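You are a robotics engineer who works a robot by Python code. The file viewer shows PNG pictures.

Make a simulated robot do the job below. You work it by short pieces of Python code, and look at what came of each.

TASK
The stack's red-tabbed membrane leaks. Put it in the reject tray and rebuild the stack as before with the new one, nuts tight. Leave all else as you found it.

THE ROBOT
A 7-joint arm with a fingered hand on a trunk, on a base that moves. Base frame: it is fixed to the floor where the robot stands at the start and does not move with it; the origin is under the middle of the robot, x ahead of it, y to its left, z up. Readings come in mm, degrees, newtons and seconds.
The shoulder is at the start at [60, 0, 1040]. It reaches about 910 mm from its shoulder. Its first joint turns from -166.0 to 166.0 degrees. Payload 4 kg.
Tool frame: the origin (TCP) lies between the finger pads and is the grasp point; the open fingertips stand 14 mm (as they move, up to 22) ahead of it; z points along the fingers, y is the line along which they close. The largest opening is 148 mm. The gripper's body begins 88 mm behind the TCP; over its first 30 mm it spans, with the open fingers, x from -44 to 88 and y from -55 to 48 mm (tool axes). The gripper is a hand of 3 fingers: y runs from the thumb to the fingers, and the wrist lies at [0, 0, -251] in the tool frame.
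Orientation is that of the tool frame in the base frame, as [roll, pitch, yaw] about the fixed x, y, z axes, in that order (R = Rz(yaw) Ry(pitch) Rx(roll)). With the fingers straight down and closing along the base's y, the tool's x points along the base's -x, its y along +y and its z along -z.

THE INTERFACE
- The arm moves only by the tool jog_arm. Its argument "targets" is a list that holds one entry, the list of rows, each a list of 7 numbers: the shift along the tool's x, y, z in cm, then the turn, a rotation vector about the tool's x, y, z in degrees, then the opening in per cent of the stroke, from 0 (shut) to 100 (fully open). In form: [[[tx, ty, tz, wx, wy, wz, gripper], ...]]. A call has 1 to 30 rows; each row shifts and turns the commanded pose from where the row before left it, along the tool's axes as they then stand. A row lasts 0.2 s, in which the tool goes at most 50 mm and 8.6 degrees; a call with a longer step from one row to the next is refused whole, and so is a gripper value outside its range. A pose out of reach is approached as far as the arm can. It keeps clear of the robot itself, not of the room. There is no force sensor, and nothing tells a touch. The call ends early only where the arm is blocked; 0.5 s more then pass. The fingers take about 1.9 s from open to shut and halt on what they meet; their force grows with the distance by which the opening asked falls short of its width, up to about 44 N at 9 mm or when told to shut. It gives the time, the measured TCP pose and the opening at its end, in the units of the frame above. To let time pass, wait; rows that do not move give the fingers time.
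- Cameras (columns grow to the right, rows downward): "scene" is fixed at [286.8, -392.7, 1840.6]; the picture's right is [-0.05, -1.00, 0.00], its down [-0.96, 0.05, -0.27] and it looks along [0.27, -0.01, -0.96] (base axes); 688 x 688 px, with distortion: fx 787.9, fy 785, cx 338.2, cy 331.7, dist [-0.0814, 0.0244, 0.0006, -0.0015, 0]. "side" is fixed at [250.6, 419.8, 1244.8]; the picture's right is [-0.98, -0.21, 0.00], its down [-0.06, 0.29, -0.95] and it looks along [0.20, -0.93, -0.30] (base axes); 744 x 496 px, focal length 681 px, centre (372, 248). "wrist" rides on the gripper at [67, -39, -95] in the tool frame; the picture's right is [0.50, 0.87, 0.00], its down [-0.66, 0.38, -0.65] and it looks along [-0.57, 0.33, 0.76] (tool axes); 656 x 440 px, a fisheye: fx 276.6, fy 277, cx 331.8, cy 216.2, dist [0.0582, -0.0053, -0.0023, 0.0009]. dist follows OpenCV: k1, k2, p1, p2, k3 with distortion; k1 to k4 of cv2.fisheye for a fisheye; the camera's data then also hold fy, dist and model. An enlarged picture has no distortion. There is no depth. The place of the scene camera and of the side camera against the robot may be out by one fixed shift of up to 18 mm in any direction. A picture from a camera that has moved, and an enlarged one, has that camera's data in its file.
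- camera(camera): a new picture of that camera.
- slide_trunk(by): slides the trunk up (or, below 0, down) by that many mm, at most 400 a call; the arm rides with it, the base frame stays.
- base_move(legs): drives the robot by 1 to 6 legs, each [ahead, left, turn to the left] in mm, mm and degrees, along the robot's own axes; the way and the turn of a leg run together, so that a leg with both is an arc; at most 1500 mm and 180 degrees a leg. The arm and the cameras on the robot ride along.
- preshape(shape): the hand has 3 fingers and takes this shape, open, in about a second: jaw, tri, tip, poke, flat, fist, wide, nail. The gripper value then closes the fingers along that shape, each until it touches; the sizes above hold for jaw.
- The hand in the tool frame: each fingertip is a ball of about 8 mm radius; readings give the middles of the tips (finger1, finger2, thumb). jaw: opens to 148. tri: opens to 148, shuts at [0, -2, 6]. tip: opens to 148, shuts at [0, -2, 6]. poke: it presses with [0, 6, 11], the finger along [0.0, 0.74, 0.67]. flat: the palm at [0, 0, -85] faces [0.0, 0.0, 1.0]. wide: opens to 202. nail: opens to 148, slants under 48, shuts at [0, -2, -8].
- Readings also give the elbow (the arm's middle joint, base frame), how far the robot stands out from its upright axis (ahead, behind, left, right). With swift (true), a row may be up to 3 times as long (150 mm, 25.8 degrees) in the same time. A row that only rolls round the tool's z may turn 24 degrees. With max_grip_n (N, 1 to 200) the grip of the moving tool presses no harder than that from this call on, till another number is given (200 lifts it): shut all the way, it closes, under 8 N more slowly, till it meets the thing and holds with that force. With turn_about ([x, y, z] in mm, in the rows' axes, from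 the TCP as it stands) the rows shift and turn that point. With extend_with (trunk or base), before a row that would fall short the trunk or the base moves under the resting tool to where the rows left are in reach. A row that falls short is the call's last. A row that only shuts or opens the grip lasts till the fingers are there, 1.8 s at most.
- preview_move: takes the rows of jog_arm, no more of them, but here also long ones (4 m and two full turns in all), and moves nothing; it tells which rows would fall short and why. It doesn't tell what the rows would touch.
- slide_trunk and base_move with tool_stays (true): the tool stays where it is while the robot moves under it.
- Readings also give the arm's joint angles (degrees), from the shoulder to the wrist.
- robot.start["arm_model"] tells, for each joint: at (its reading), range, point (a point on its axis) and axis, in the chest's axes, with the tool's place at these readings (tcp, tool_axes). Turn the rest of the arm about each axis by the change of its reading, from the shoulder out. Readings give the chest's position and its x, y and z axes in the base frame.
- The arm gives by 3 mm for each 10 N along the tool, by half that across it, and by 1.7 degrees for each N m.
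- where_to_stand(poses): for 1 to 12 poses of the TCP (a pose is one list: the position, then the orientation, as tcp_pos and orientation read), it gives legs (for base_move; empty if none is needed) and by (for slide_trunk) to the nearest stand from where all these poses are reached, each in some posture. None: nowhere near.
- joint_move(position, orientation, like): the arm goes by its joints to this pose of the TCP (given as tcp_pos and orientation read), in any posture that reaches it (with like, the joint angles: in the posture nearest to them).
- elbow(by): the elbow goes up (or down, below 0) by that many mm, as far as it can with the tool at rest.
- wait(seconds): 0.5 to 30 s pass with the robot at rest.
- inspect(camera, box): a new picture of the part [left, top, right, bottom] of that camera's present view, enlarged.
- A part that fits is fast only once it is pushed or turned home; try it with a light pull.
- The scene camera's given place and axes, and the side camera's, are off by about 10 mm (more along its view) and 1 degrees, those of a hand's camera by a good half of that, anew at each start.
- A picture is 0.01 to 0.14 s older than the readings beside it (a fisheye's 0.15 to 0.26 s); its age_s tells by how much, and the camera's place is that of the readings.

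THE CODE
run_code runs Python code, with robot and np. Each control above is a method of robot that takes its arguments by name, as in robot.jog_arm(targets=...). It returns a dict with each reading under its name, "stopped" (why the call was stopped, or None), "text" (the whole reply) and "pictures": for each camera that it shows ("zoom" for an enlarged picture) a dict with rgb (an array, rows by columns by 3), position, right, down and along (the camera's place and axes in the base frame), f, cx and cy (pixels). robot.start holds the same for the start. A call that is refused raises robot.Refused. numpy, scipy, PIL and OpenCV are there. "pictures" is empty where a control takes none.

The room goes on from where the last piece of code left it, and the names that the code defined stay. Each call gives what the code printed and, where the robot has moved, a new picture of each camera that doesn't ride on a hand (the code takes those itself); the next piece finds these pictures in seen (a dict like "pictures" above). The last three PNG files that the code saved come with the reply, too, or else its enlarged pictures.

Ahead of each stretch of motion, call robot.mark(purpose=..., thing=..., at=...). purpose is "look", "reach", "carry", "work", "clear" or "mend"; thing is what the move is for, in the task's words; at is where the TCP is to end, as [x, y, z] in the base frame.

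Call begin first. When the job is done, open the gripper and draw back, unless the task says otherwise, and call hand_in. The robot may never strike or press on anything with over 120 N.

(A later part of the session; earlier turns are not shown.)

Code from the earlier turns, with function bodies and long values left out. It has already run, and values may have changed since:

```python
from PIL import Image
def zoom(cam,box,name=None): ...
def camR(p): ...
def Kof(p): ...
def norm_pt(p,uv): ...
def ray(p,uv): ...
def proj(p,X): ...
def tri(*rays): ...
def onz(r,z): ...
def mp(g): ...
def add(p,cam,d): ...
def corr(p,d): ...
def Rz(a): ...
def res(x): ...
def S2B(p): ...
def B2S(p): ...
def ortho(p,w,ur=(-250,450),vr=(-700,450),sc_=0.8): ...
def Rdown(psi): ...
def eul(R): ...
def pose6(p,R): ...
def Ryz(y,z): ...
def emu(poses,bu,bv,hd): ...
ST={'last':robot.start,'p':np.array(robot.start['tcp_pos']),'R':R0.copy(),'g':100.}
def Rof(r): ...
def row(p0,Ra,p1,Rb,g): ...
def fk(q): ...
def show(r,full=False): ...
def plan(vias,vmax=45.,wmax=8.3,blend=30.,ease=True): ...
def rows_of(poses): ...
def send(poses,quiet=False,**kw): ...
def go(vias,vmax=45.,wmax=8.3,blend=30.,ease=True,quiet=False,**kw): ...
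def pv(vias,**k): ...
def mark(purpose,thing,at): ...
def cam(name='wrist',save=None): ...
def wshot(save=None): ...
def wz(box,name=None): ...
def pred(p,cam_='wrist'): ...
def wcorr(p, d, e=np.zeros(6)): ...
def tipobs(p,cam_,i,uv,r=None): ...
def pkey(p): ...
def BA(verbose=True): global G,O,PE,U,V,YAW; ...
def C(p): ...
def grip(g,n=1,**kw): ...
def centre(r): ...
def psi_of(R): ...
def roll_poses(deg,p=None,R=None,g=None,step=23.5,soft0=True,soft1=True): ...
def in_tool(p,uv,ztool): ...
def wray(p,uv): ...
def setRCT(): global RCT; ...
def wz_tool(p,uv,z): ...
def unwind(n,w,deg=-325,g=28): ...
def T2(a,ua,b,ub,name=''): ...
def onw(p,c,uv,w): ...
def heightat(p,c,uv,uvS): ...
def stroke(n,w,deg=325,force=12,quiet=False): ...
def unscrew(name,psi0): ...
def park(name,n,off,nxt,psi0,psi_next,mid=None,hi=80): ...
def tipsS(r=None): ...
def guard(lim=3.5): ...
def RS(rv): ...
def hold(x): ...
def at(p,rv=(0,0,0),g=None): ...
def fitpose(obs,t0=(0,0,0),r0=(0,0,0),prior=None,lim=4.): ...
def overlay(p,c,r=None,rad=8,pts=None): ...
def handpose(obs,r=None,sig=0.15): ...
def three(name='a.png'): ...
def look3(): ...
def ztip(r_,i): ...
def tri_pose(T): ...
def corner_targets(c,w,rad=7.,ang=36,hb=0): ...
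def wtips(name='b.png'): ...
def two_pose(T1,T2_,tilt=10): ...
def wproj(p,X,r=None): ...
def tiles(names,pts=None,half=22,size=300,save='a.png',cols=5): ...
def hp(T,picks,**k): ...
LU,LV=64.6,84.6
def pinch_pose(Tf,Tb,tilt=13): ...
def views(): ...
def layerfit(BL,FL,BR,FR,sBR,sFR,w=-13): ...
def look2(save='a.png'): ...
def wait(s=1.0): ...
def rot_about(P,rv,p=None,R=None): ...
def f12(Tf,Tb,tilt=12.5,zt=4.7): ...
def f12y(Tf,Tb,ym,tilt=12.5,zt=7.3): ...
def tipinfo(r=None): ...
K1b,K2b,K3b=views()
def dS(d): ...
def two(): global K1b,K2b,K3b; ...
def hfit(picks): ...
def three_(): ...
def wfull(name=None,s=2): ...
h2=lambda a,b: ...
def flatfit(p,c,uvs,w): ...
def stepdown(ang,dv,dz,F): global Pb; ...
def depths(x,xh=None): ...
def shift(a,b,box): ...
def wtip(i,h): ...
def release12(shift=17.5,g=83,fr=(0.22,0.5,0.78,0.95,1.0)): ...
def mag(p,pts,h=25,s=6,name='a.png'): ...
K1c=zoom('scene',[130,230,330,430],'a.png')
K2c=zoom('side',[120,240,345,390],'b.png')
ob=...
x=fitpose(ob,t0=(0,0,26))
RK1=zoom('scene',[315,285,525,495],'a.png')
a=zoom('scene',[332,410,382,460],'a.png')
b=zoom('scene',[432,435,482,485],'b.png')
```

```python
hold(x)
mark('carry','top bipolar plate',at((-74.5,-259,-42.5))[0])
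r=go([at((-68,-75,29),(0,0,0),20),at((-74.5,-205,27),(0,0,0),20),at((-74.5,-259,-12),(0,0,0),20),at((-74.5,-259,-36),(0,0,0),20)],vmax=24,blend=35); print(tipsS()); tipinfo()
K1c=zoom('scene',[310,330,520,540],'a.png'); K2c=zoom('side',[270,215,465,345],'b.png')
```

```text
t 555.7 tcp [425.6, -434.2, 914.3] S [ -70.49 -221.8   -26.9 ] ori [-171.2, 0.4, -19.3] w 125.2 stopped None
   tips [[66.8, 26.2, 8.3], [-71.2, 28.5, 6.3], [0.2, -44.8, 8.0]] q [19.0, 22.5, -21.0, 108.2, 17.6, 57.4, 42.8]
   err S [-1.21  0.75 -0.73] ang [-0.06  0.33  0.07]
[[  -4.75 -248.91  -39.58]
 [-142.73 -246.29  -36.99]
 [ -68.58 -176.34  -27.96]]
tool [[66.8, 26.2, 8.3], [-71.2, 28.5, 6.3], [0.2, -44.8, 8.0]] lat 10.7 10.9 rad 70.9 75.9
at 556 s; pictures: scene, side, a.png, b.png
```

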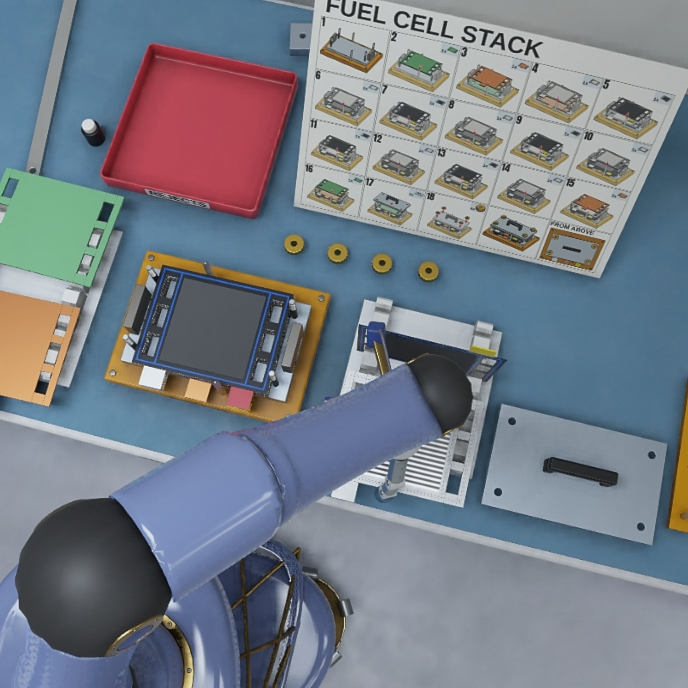

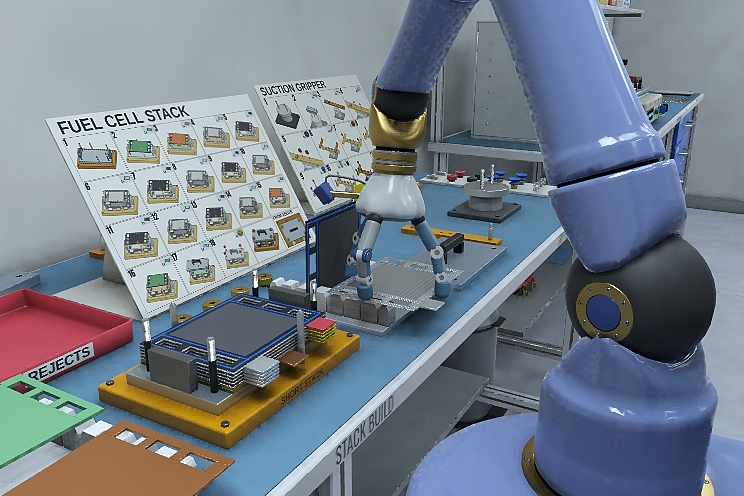

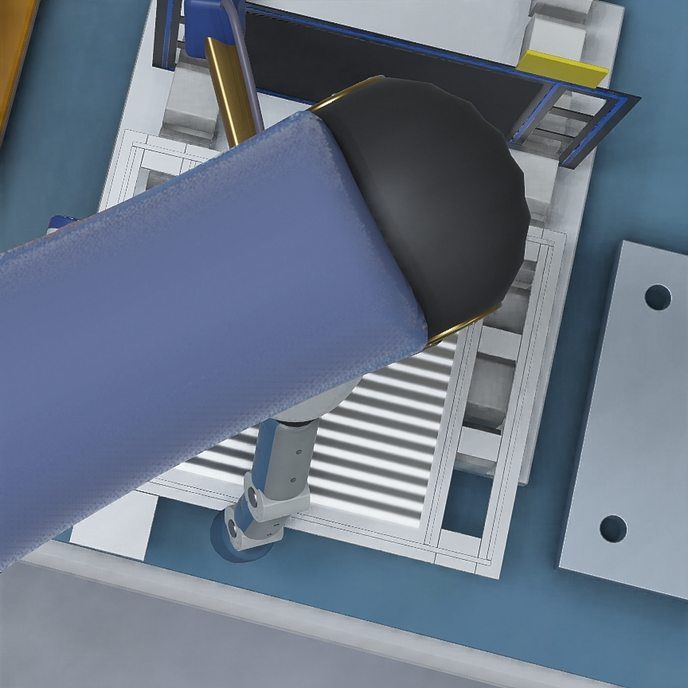

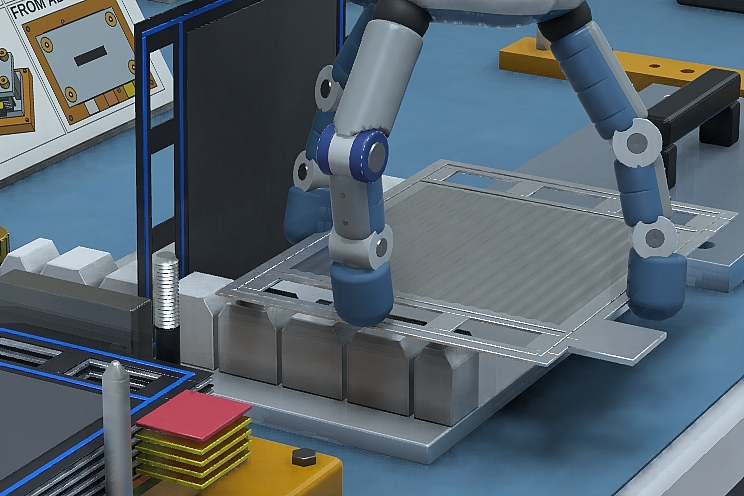

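```python
ob=[(K2c,'side',(LU,LV,0),(216,292)),(K2c,'side',(-LU,LV,0),(545,364)),(K2c,'side',(LU,-LV,0),(442,159)),(K2c,'side',(-LU,-LV,0),(738,212)),(K1c,'scene',(LU,-LV,0),(566,233)),(K1c,'scene',(-LU,-LV,0),(499,578)),(K1c,'scene',(LU,LV,0),(127,129))]
mag([o[0] for o in ob],[o[3] for o in ob],h=16,name='c.png')
x=fitpose(ob,t0=(-74,-259,-36)); depths(x)
RD1=zoom('scene',[125,245,305,425],'a.png'); RD2=zoom('side',[130,270,340,410],'b.png')
```

```text
pose [ -72.13 -257.08  -36.14    0.01    0.      0.38] rms px 0.862910482527559
tips in plate frame [[67.4, 7.7, -3.4], [-70.5, 11.3, -0.9], [4.1, 80.7, 8.2]]
corners w [-36.1, -36.1, -36.1, -36.1]
at 556 s; pictures: c.png, a.png, b.png
```

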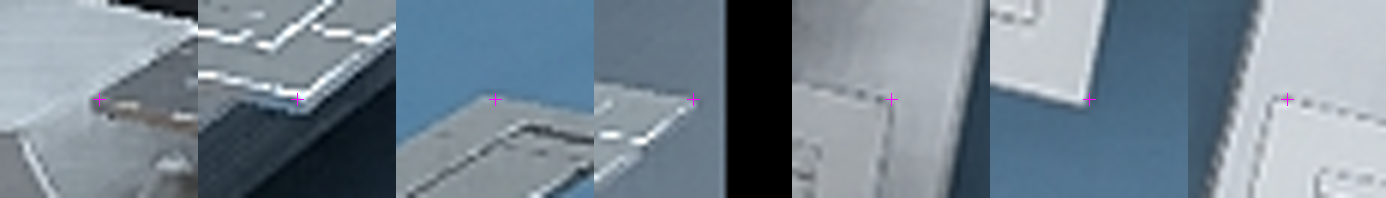

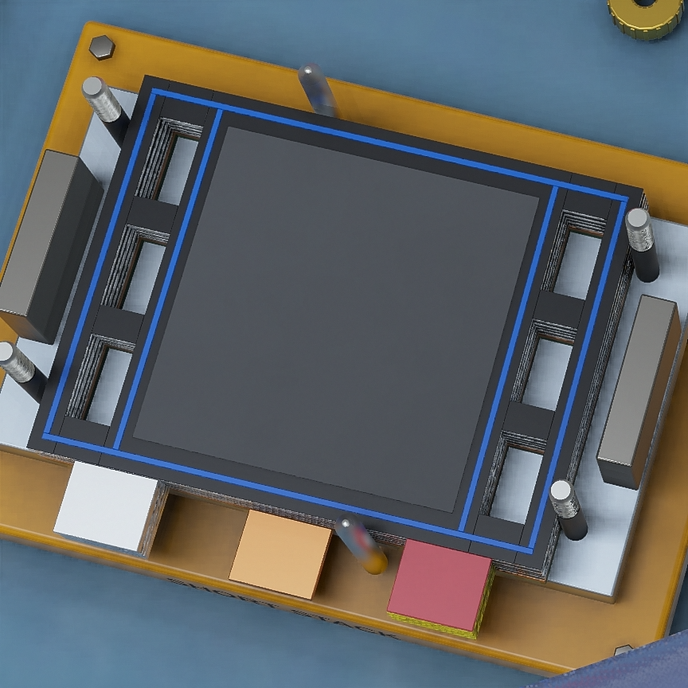

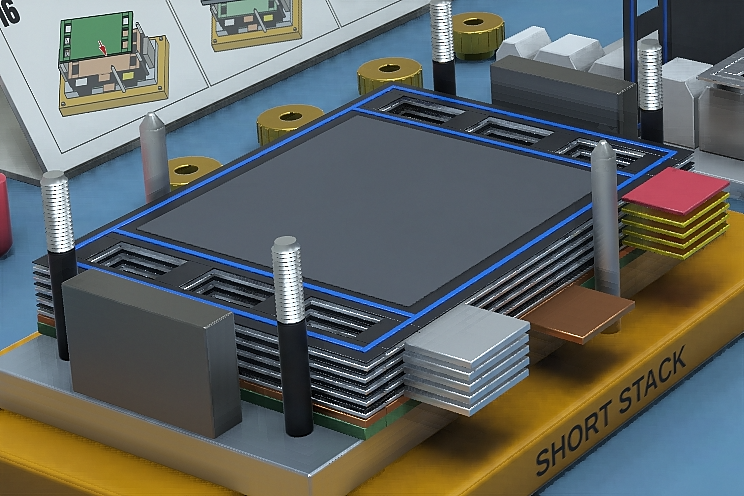

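```python
hold(x)
r=go([at((-74,-258.5,-43.0),(0,0,0.2),20)],vmax=6); print(tipsS())
mark('clear','top bipolar plate',ST['p']+dS((0,15,0)))
r=release12(shift=15,g=80); print(tipsS()); tipinfo()
K1c=zoom('scene',[310,330,520,540],'a.png'); K2c=zoom('side',[270,215,465,345],'b.png')
```

```text
t 556.6 tcp [422.5, -435.9, 908.3] S [ -72.95 -224.33  -32.9 ] ori [-171.2, 0.4, -19.3] w 125.2 stopped None
   tips [[66.8, 26.2, 8.3], [-71.2, 28.5, 6.3], [0.2, -44.8, 8.0]] q [19.5, 23.1, -20.9, 108.6, 17.9, 56.5, 42.1]
   err S [-1.91 -0.36  0.13] ang [-0.05  0.33  0.26]
[[  -7.21 -251.45  -45.58]
 [-145.19 -248.83  -42.99]
 [ -71.04 -178.88  -33.96]]
t 558.2 tcp [428.9, -420.7, 906.1] S [ -71.31 -207.92  -35.1 ] ori [-171.3, 0.2, -19.8] w 161.6 stopped None
   tips [[76.8, 44.4, 2.6], [-77.2, 44.9, 1.5], [0.3, -88.8, 1.5]] q [17.7, 21.8, -20.7, 110.7, 17.8, 55.4, 44.2]
   err S [-0.91  1.07 -2.07] ang [-0.16  0.14 -0.24]
[[   3.36 -254.93  -44.66]
 [-150.5  -248.45  -43.11]
 [ -66.89 -120.03  -23.16]]
tool [[76.8, 44.4, 2.6], [-77.2, 44.9, 1.5], [0.3, -88.8, 1.5]] lat -0.1 -0.3 rad 88.7 89.3
at 558 s; pictures: scene, side, a.png, b.png
```

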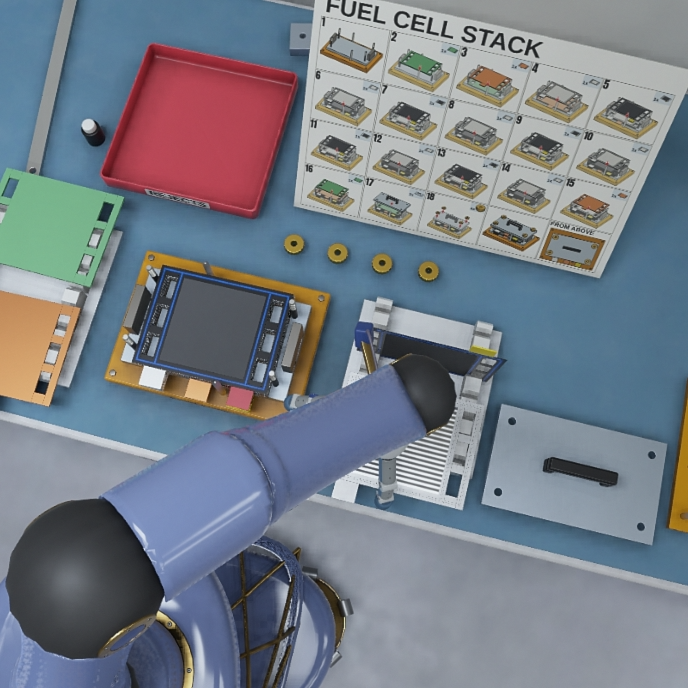

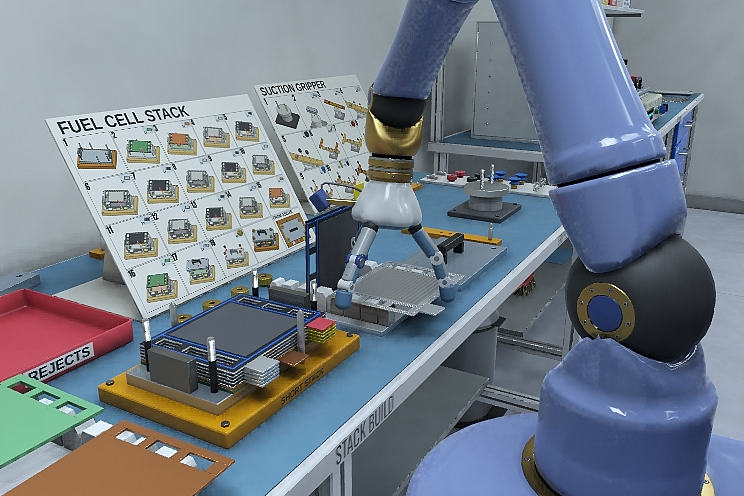

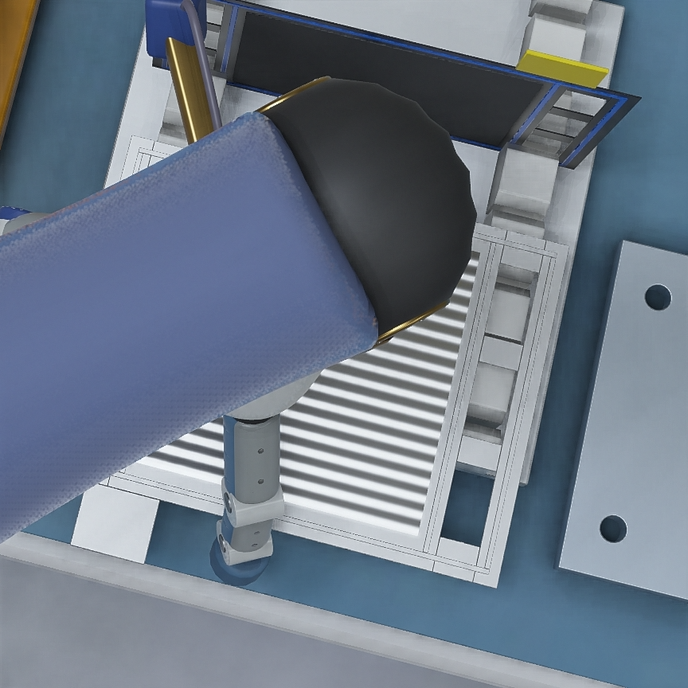

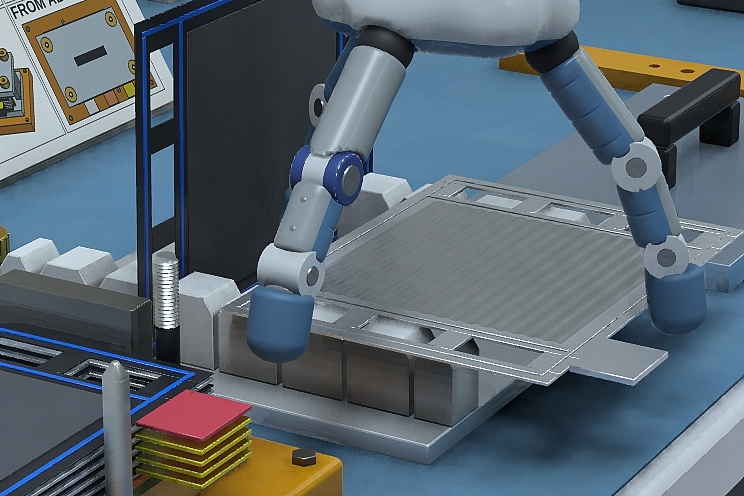

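```python
print(flatfit(K1c,'scene',[(133,135),(568,245),(497,587),None],-42.7))
print(flatfit(RD1,'scene',[(146,74),(643,189),(544,570),(27,446)],-21.8))
pR,RR=f12y((-72.8,11.7,-20.7),(72.6,5.0,-20.9),41.9,tilt=16.8,zt=3.0)
mark('reach','red-tabbed membrane',C(pR))
p0=B2S(ST['p'])
r=go([(S2B(p0+[0,0,78]),None,80),(S2B([-60,-85,48]),RR,80),(C(pR+[0,0,50]),RR,80),(C(pR),RR,80)],vmax=40,blend=22); print(tipsS()); tipinfo()
T=tiles(['pinF','pinB','sBR','sFL','sBL','boltFL','boltBR'],save='d.png'); three_()
```

```text
flat [ -73.57 -258.66] yaw -0.3489875699077755 res [[-0.03, -0.55], [-0.07, 0.51], [0.11, 0.04]]
(array([ -73.57, -258.66]), np.float64(-0.3489875699077755))
flat [-0.68 -0.37] yaw 0.6515724694850424 res [[0.13, -0.01], [-0.24, 0.45], [-0.09, -0.57], [0.2, 0.14]]
(array([-0.68, -0.37]), np.float64(0.6515724694850424))
t 561.0 tcp [575.4, -197.4, 937.1] S [ 2.86 48.64 -4.1 ] ori [-163.1, 0.1, -19.8] w 161.6 stopped None
   tips [[76.8, 44.4, 2.6], [-77.2, 44.9, 1.5], [0.3, -88.8, 1.5]] q [-4.1, 18.5, -7.9, 110.0, 24.0, 54.5, 74.7]
   err S [-1.26  1.39  0.71] ang [ 0.1   0.02 -0.02]
[[ 77.62   3.4  -19.63]
 [-76.25   9.74 -18.46]
 [  7.17 133.93  20.28]]
tool [[76.8, 44.4, 2.6], [-77.2, 44.9, 1.5], [0.3, -88.8, 1.5]] lat -0.1 -0.3 rad 88.7 89.3
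pinF [148. 146.]
pinB [442. 159.]
sBR [735. 140.]
sFL [1058.  146.]
sBL [1358.  157.]
boltFL [155. 453.]
boltBR [434. 450.]
at 561 s; pictures: scene, side, c.png, a.png, b.png
```

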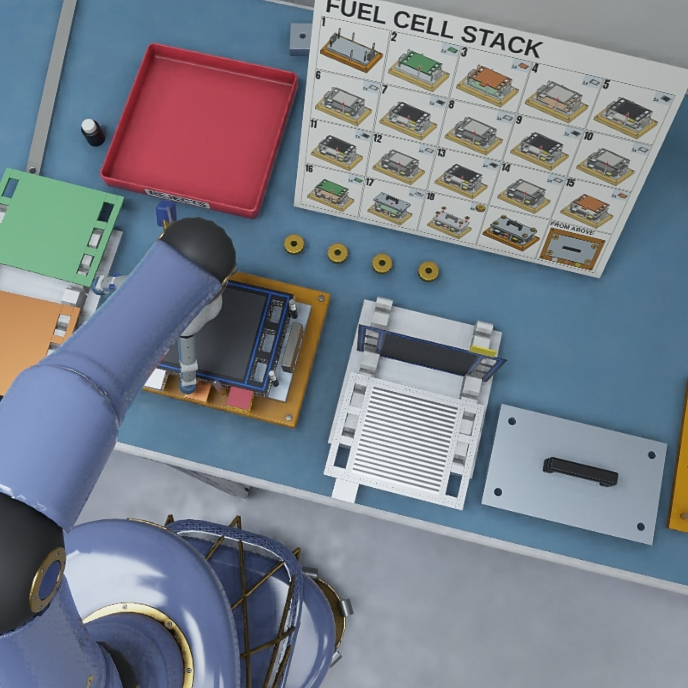

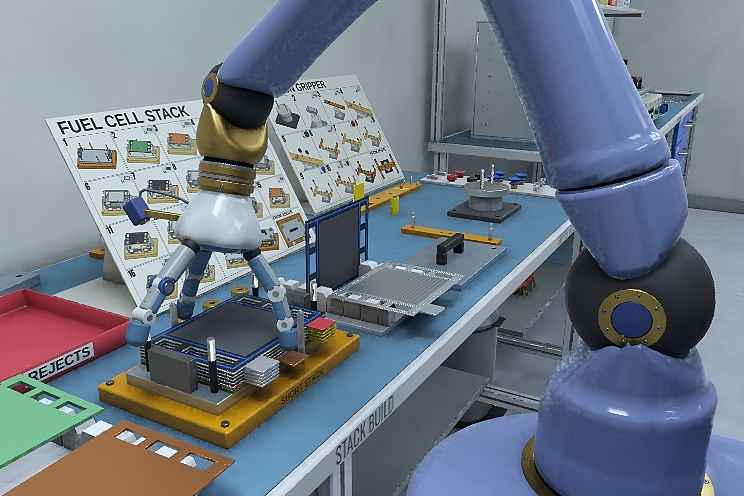

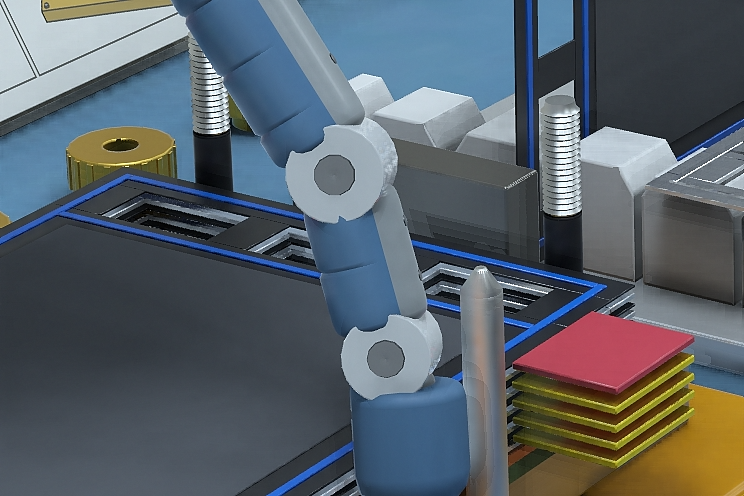

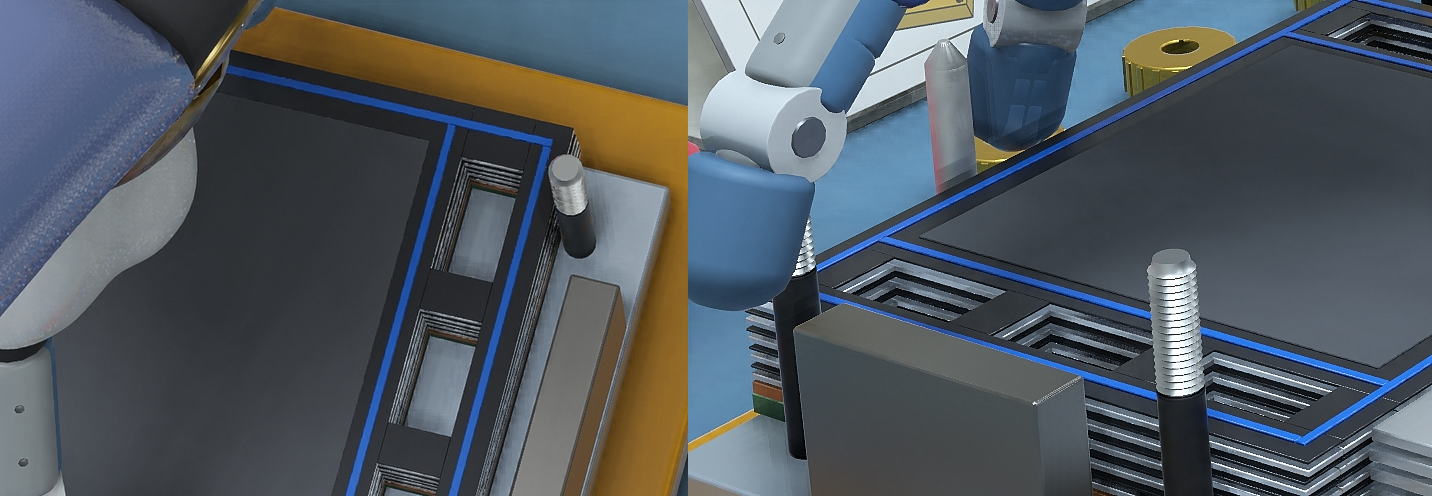

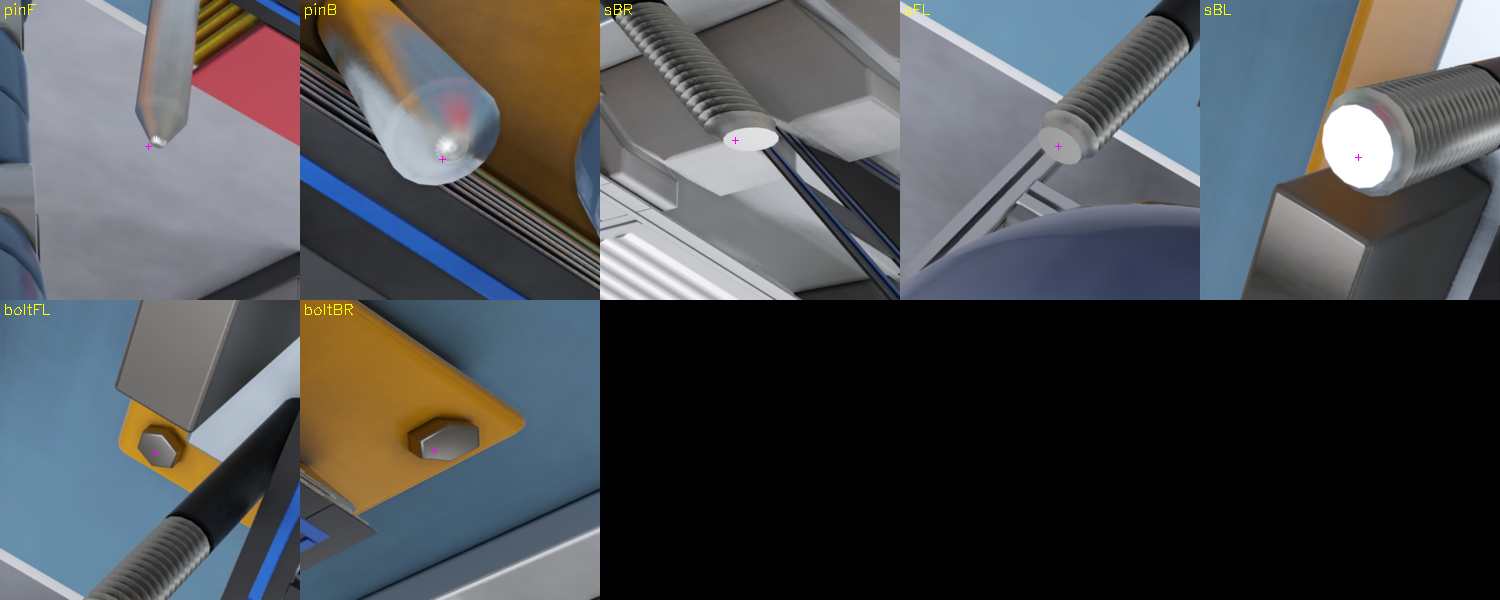

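```python
xh=hfit(dict(pinF=(158,142), pinB=(449,147), sBR=(751,139), sFL=(1060,145), sBL=(1358,146), boltFL=(160,447), boltBR=(450,441)))
r=grip(20,max_grip_n=10); print(tipsS()); tipinfo()
T=tiles(['pinF','pinB','sBR','sFL','sBL','boltFL','boltBR'],save='d.png'); three_()
```

```text
hand S [ 1.8  48.67 -4.25] rot [ 0.04  0.22 -0.3 ] minus cmd [-2.33  1.42  0.57] res px [-2.15  1.21  2.53 -1.95 -1.83 -1.16  1.22 -1.65 -0.86  0.77 -0.77  3.07 -0.47  2.45]
[[ 76.26   3.05 -20.1 ]
 [-77.57  10.19 -18.32]
 [  6.64 133.92  20.17]]
t 566.2 tcp [576.2, -200.9, 936.0] S [ 4.66 45.53 -5.2 ] ori [-163.3, 0.0, -19.9] w 134.8 stopped None
   tips [[68.7, 36.2, 6.8], [-72.0, 38.8, 5.4], [-0.6, -57.9, 8.1]] q [-4.1, 18.5, -8.0, 109.9, 23.8, 54.5, 74.7]
   err S [ 0.53 -1.72 -0.39] ang [-0.1  -0.07 -0.12]
[[ 71.71   9.54 -22.12]
 [-68.97  13.42 -21.53]
 [  6.84 103.28   3.68]]
tool [[68.7, 36.2, 6.8], [-72.0, 38.8, 5.4], [-0.6, -57.9, 8.1]] lat 3.0 2.4 rad 77.6 81.8
pinF [147. 147.]
pinB [443. 160.]
sBR [733. 141.]
sFL [1056.  148.]
sBL [1358.  158.]
boltFL [157. 451.]
boltBR [439. 448.]
at 569 s; pictures: scene, side, c.png, a.png, b.png
```

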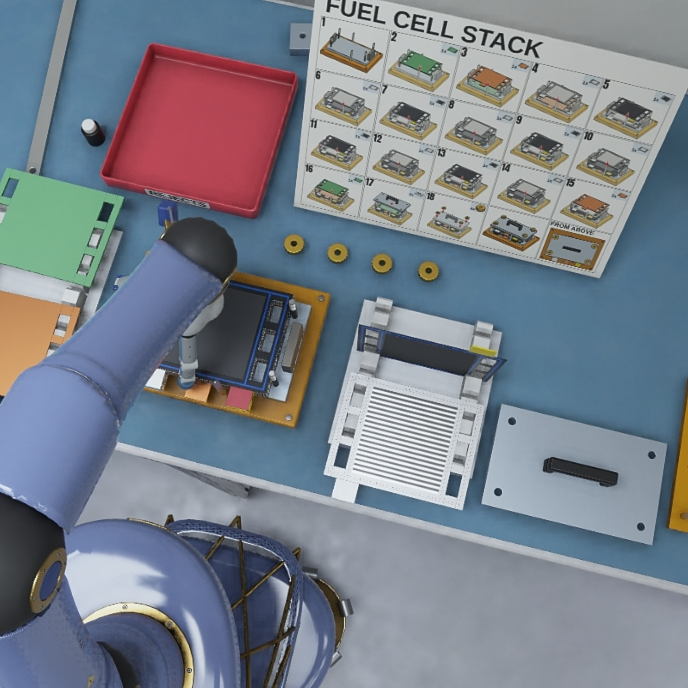

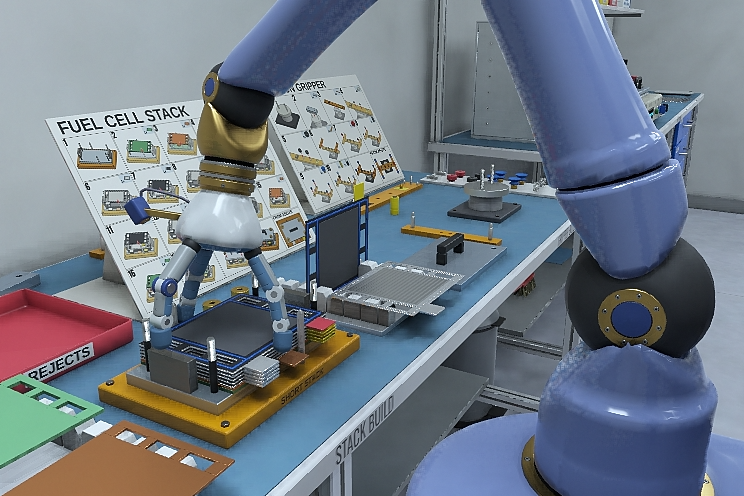

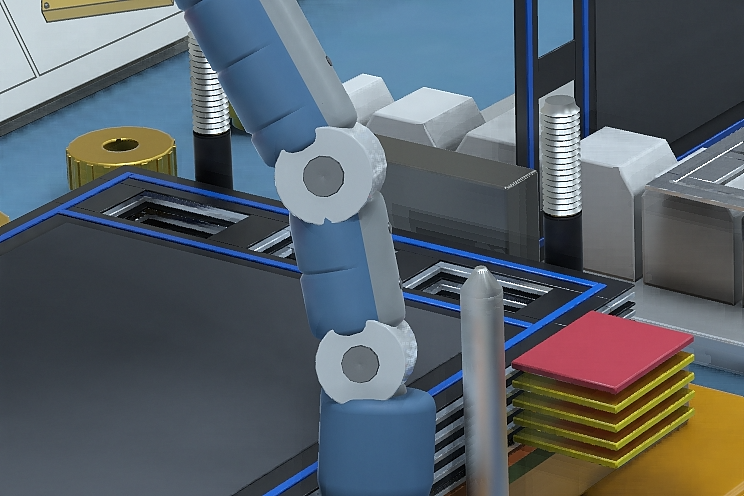

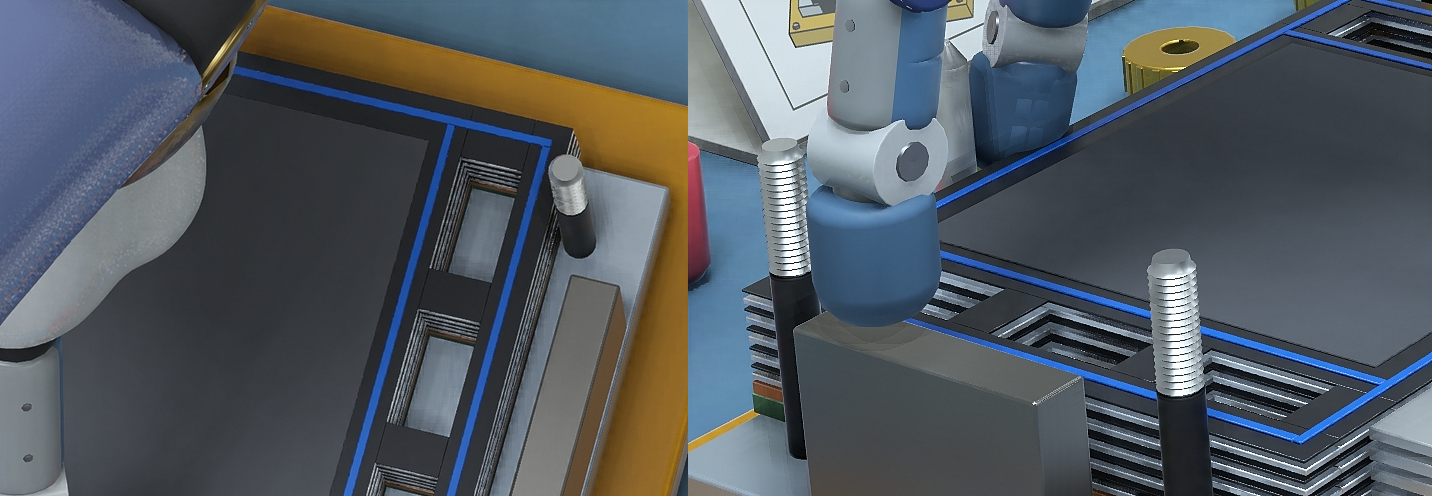

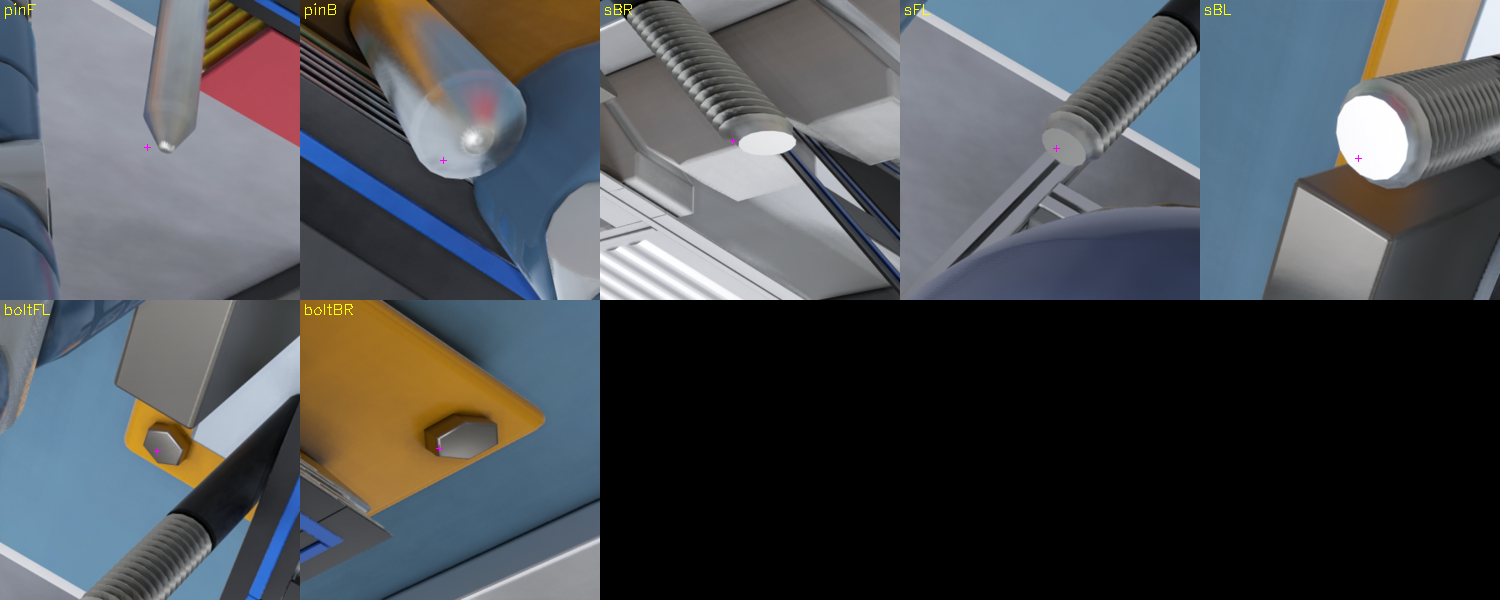

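```python
p1,R1=f12y((-70.8,12.8,-24.0),(69.6,8.8,-24.0),32.8,tilt=16.7,zt=6.6)
r=go([(C(p1),R1,20)],vmax=5,max_grip_n=15); print(tipsS()); tipinfo()
p2,R2=f12y((-70.6,11.6,-23.7),(69.4,9.4,-23.5),27.8,tilt=15.5,zt=7.3)
r=go([(C(p2),R2,20)],vmax=5,max_grip_n=20); print(tipsS()); tipinfo()
three_()
```

```text
t 572.1 tcp [573.5, -205.6, 933.4] S [ 3.46 40.24 -7.8 ] ori [-163.6, -0.1, -19.2] w 129.8 stopped None
   tips [[68.9, 30.9, 6.7], [-71.9, 33.2, 6.6], [0.5, -51.2, 7.8]] q [-3.4, 18.6, -8.1, 110.1, 23.6, 54.5, 73.2]
   err S [ 0.82  0.23 -0.55] ang [-0.3  -0.09 -0.43]
[[ 71.35  10.03 -22.83]
 [-69.44  12.86 -23.63]
 [  5.8   91.51  -0.83]]
tool [[68.9, 30.9, 6.7], [-71.9, 33.2, 6.6], [0.5, -51.2, 7.8]] lat 7.7 7.2 rad 75.1 78.9
t 573.2 tcp [569.9, -209.8, 932.9] S [ 1.26 35.17 -8.3 ] ori [-164.7, 0.0, -18.1] w 126.0 stopped None
   tips [[69.1, 26.2, 8.0], [-71.9, 27.8, 7.1], [0.4, -44.9, 9.2]] q [-3.7, 18.7, -8.4, 109.8, 22.1, 54.8, 73.2]
   err S [-0.91  0.13 -0.17] ang [-0.2   0.09 -0.06]
[[ 69.97  10.86 -22.93]
 [-71.04  11.43 -22.49]
 [  2.43  80.89  -5.33]]
tool [[69.1, 26.2, 8.0], [-71.9, 27.8, 7.1], [0.4, -44.9, 9.2]] lat 11.9 11.9 rad 72.9 76.2
at 574 s; pictures: scene, side, c.png, a.png, b.png
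```

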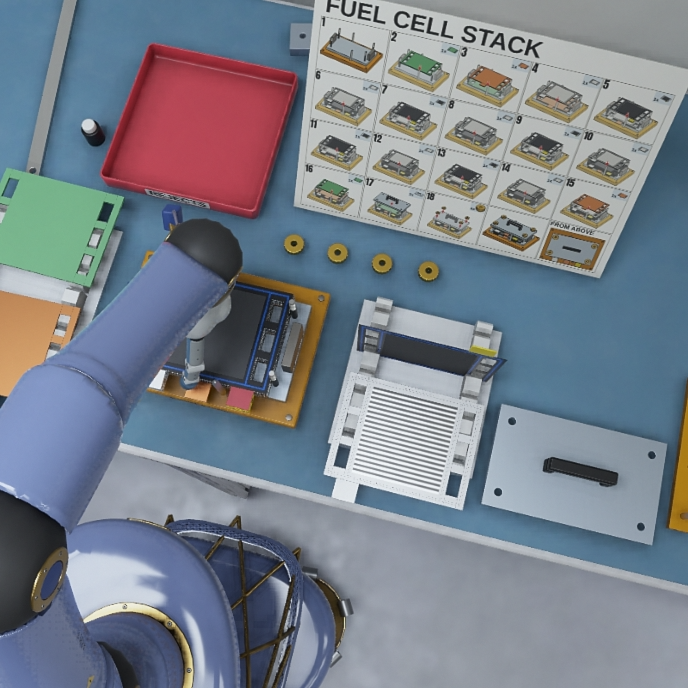

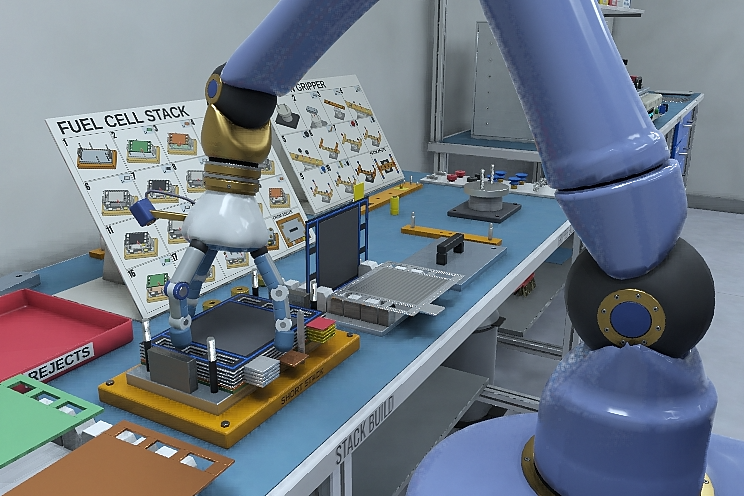

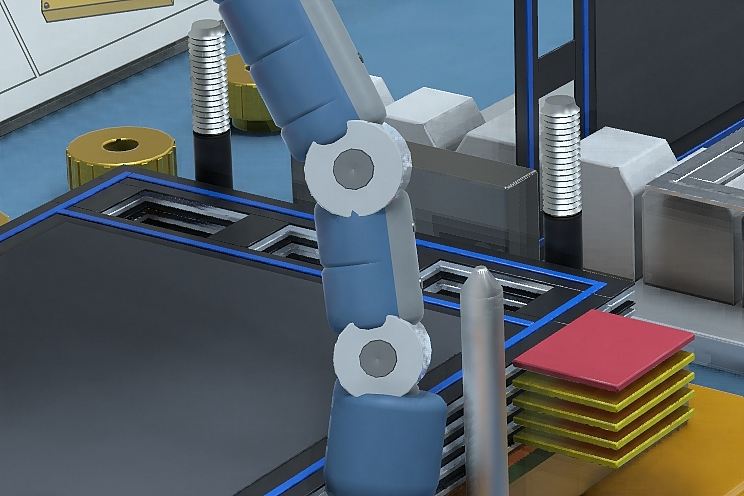

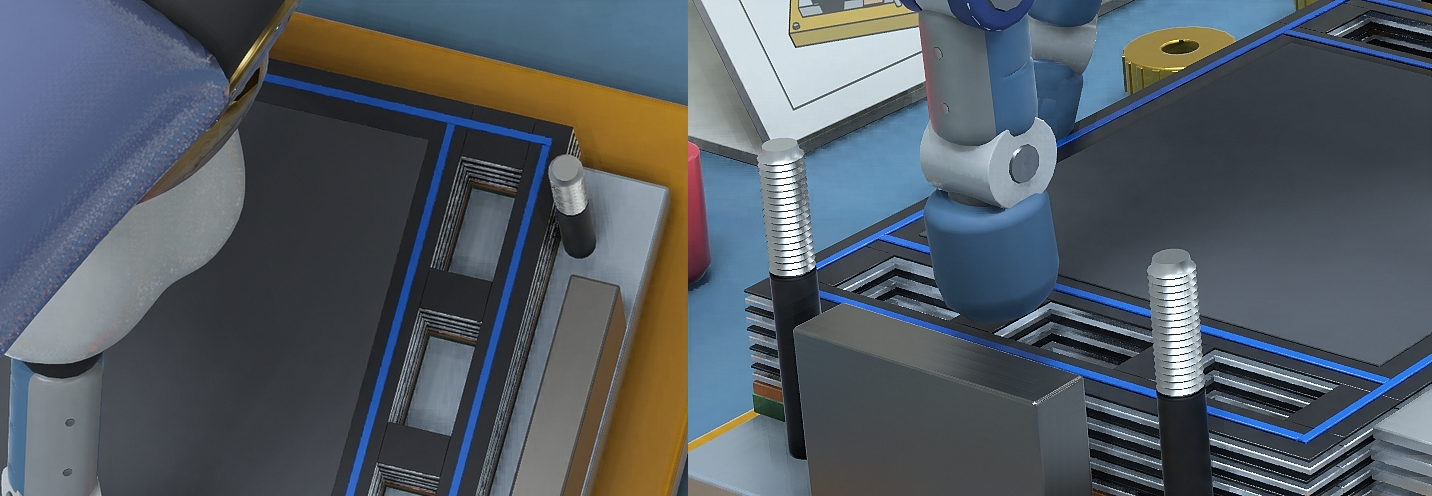

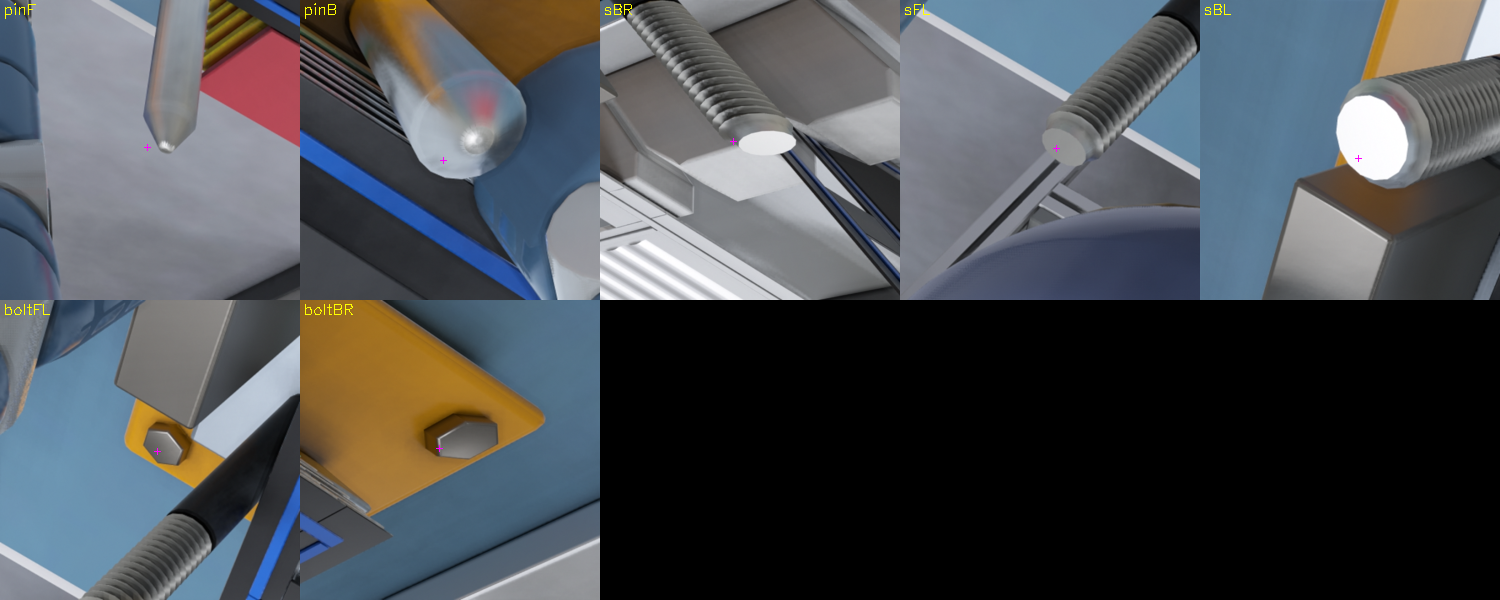

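```python
mark('carry','red-tabbed membrane',C(p2+[0,0,50]))
r=go([(ST['p']+dS((0,0.3,6)),None,20)],vmax=4); print(tipsS()); tipinfo()
two(); Image.fromarray(np.hstack([K1b['rgb'][:496],K2b['rgb']])).save('a.png'); zoom('side',[205,325,305,392],'b.png')
```

```text
t 575.6 tcp [570.7, -209.2, 937.8] S [ 1.85 35.98 -3.4 ] ori [-164.7, 0.0, -18.1] w 125.8 stopped None
   tips [[68.3, 27.1, 7.7], [-71.9, 27.8, 7.1], [0.4, -44.9, 9.2]] q [-3.7, 18.3, -8.5, 109.4, 22.0, 55.5, 73.5]
   err S [-0.32  0.64 -1.27] ang [-0.2   0.09 -0.06]
[[ 69.74  10.73 -17.98]
 [-70.46  12.24 -17.59]
 [  3.01  81.7   -0.43]]
tool [[68.3, 27.1, 7.7], [-71.9, 27.8, 7.1], [0.4, -44.9, 9.2]] lat 10.7 11.9 rad 72.7 76.2
at 578 s; pictures: scene, side, c.png, a.png, b.png
```

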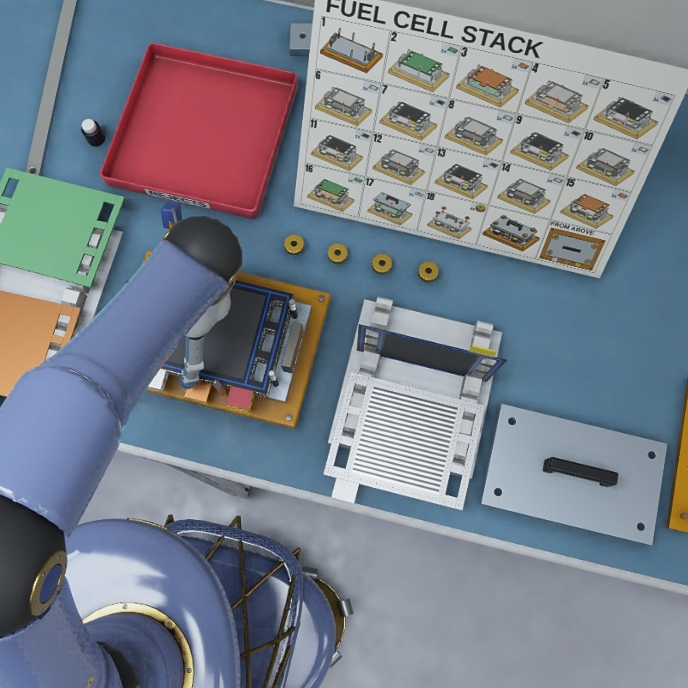

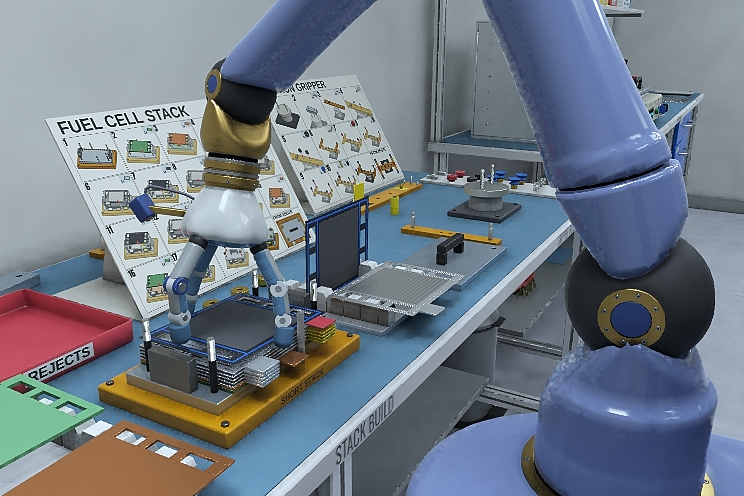

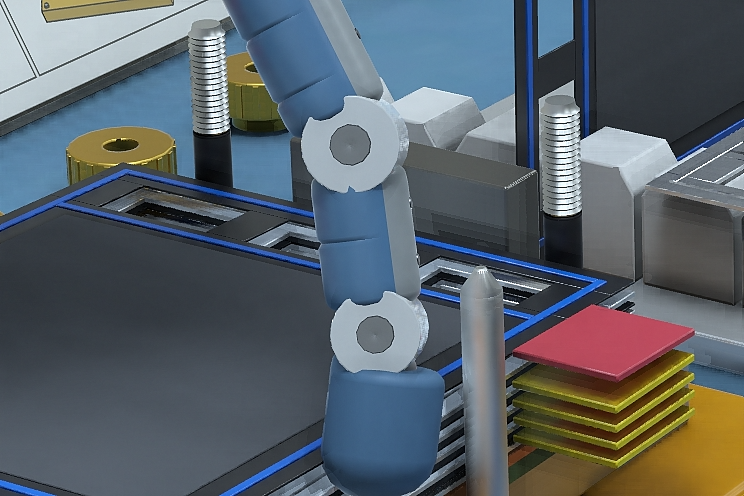

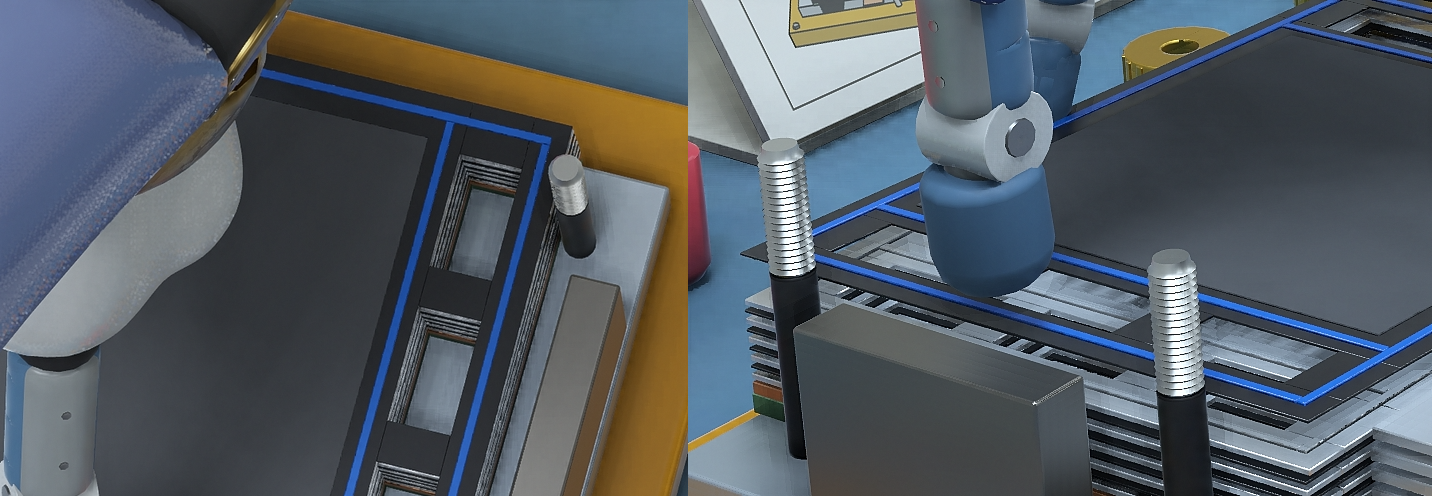

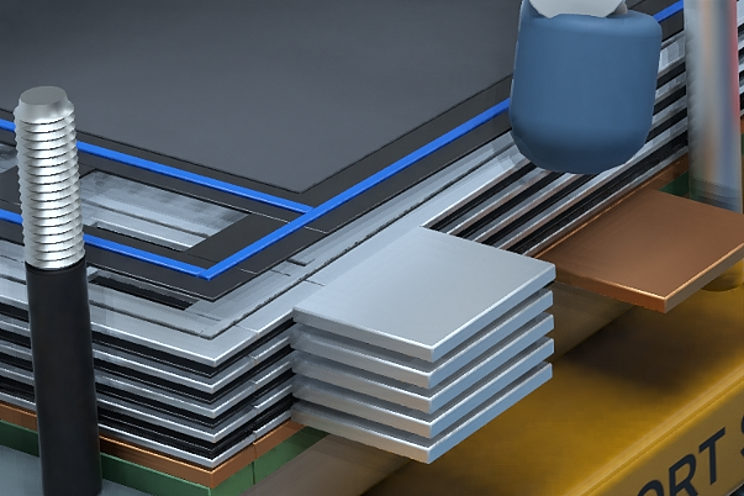

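```python
pa,Ra=rot_about((0,11,-17.5),(-5.5,0,-0.2))
r=go([(pa+dS((0,0.3,9)),Ra,20)],vmax=4,wmax=1.6); print(tipsS()); tipinfo()
two(); Image.fromarray(np.hstack([K1b['rgb'][:496],K2b['rgb']])).save('a.png')
```

```text
t 581.1 tcp [571.1, -208.3, 944.5] S [ 1.97 36.95  3.3 ] ori [-169.6, -0.4, -18.0] w 125.8 stopped None
   tips [[68.3, 27.1, 7.7], [-70.1, 28.7, 7.5], [0.4, -44.9, 9.2]] q [-7.6, 17.0, -9.4, 109.1, 16.1, 54.9, 80.1]
   err S [-0.29 -0.03 -1.16] ang [ 0.4  -0.23  0.23]
[[ 69.97  10.67  -8.69]
 [-68.44  11.13  -9.75]
 [  3.06  82.77   2.36]]
tool [[68.3, 27.1, 7.7], [-70.1, 28.7, 7.5], [0.4, -44.9, 9.2]] lat 10.7 10.2 rad 72.7 75.1
at 581 s; pictures: scene, side, b.png, c.png, a.png
```

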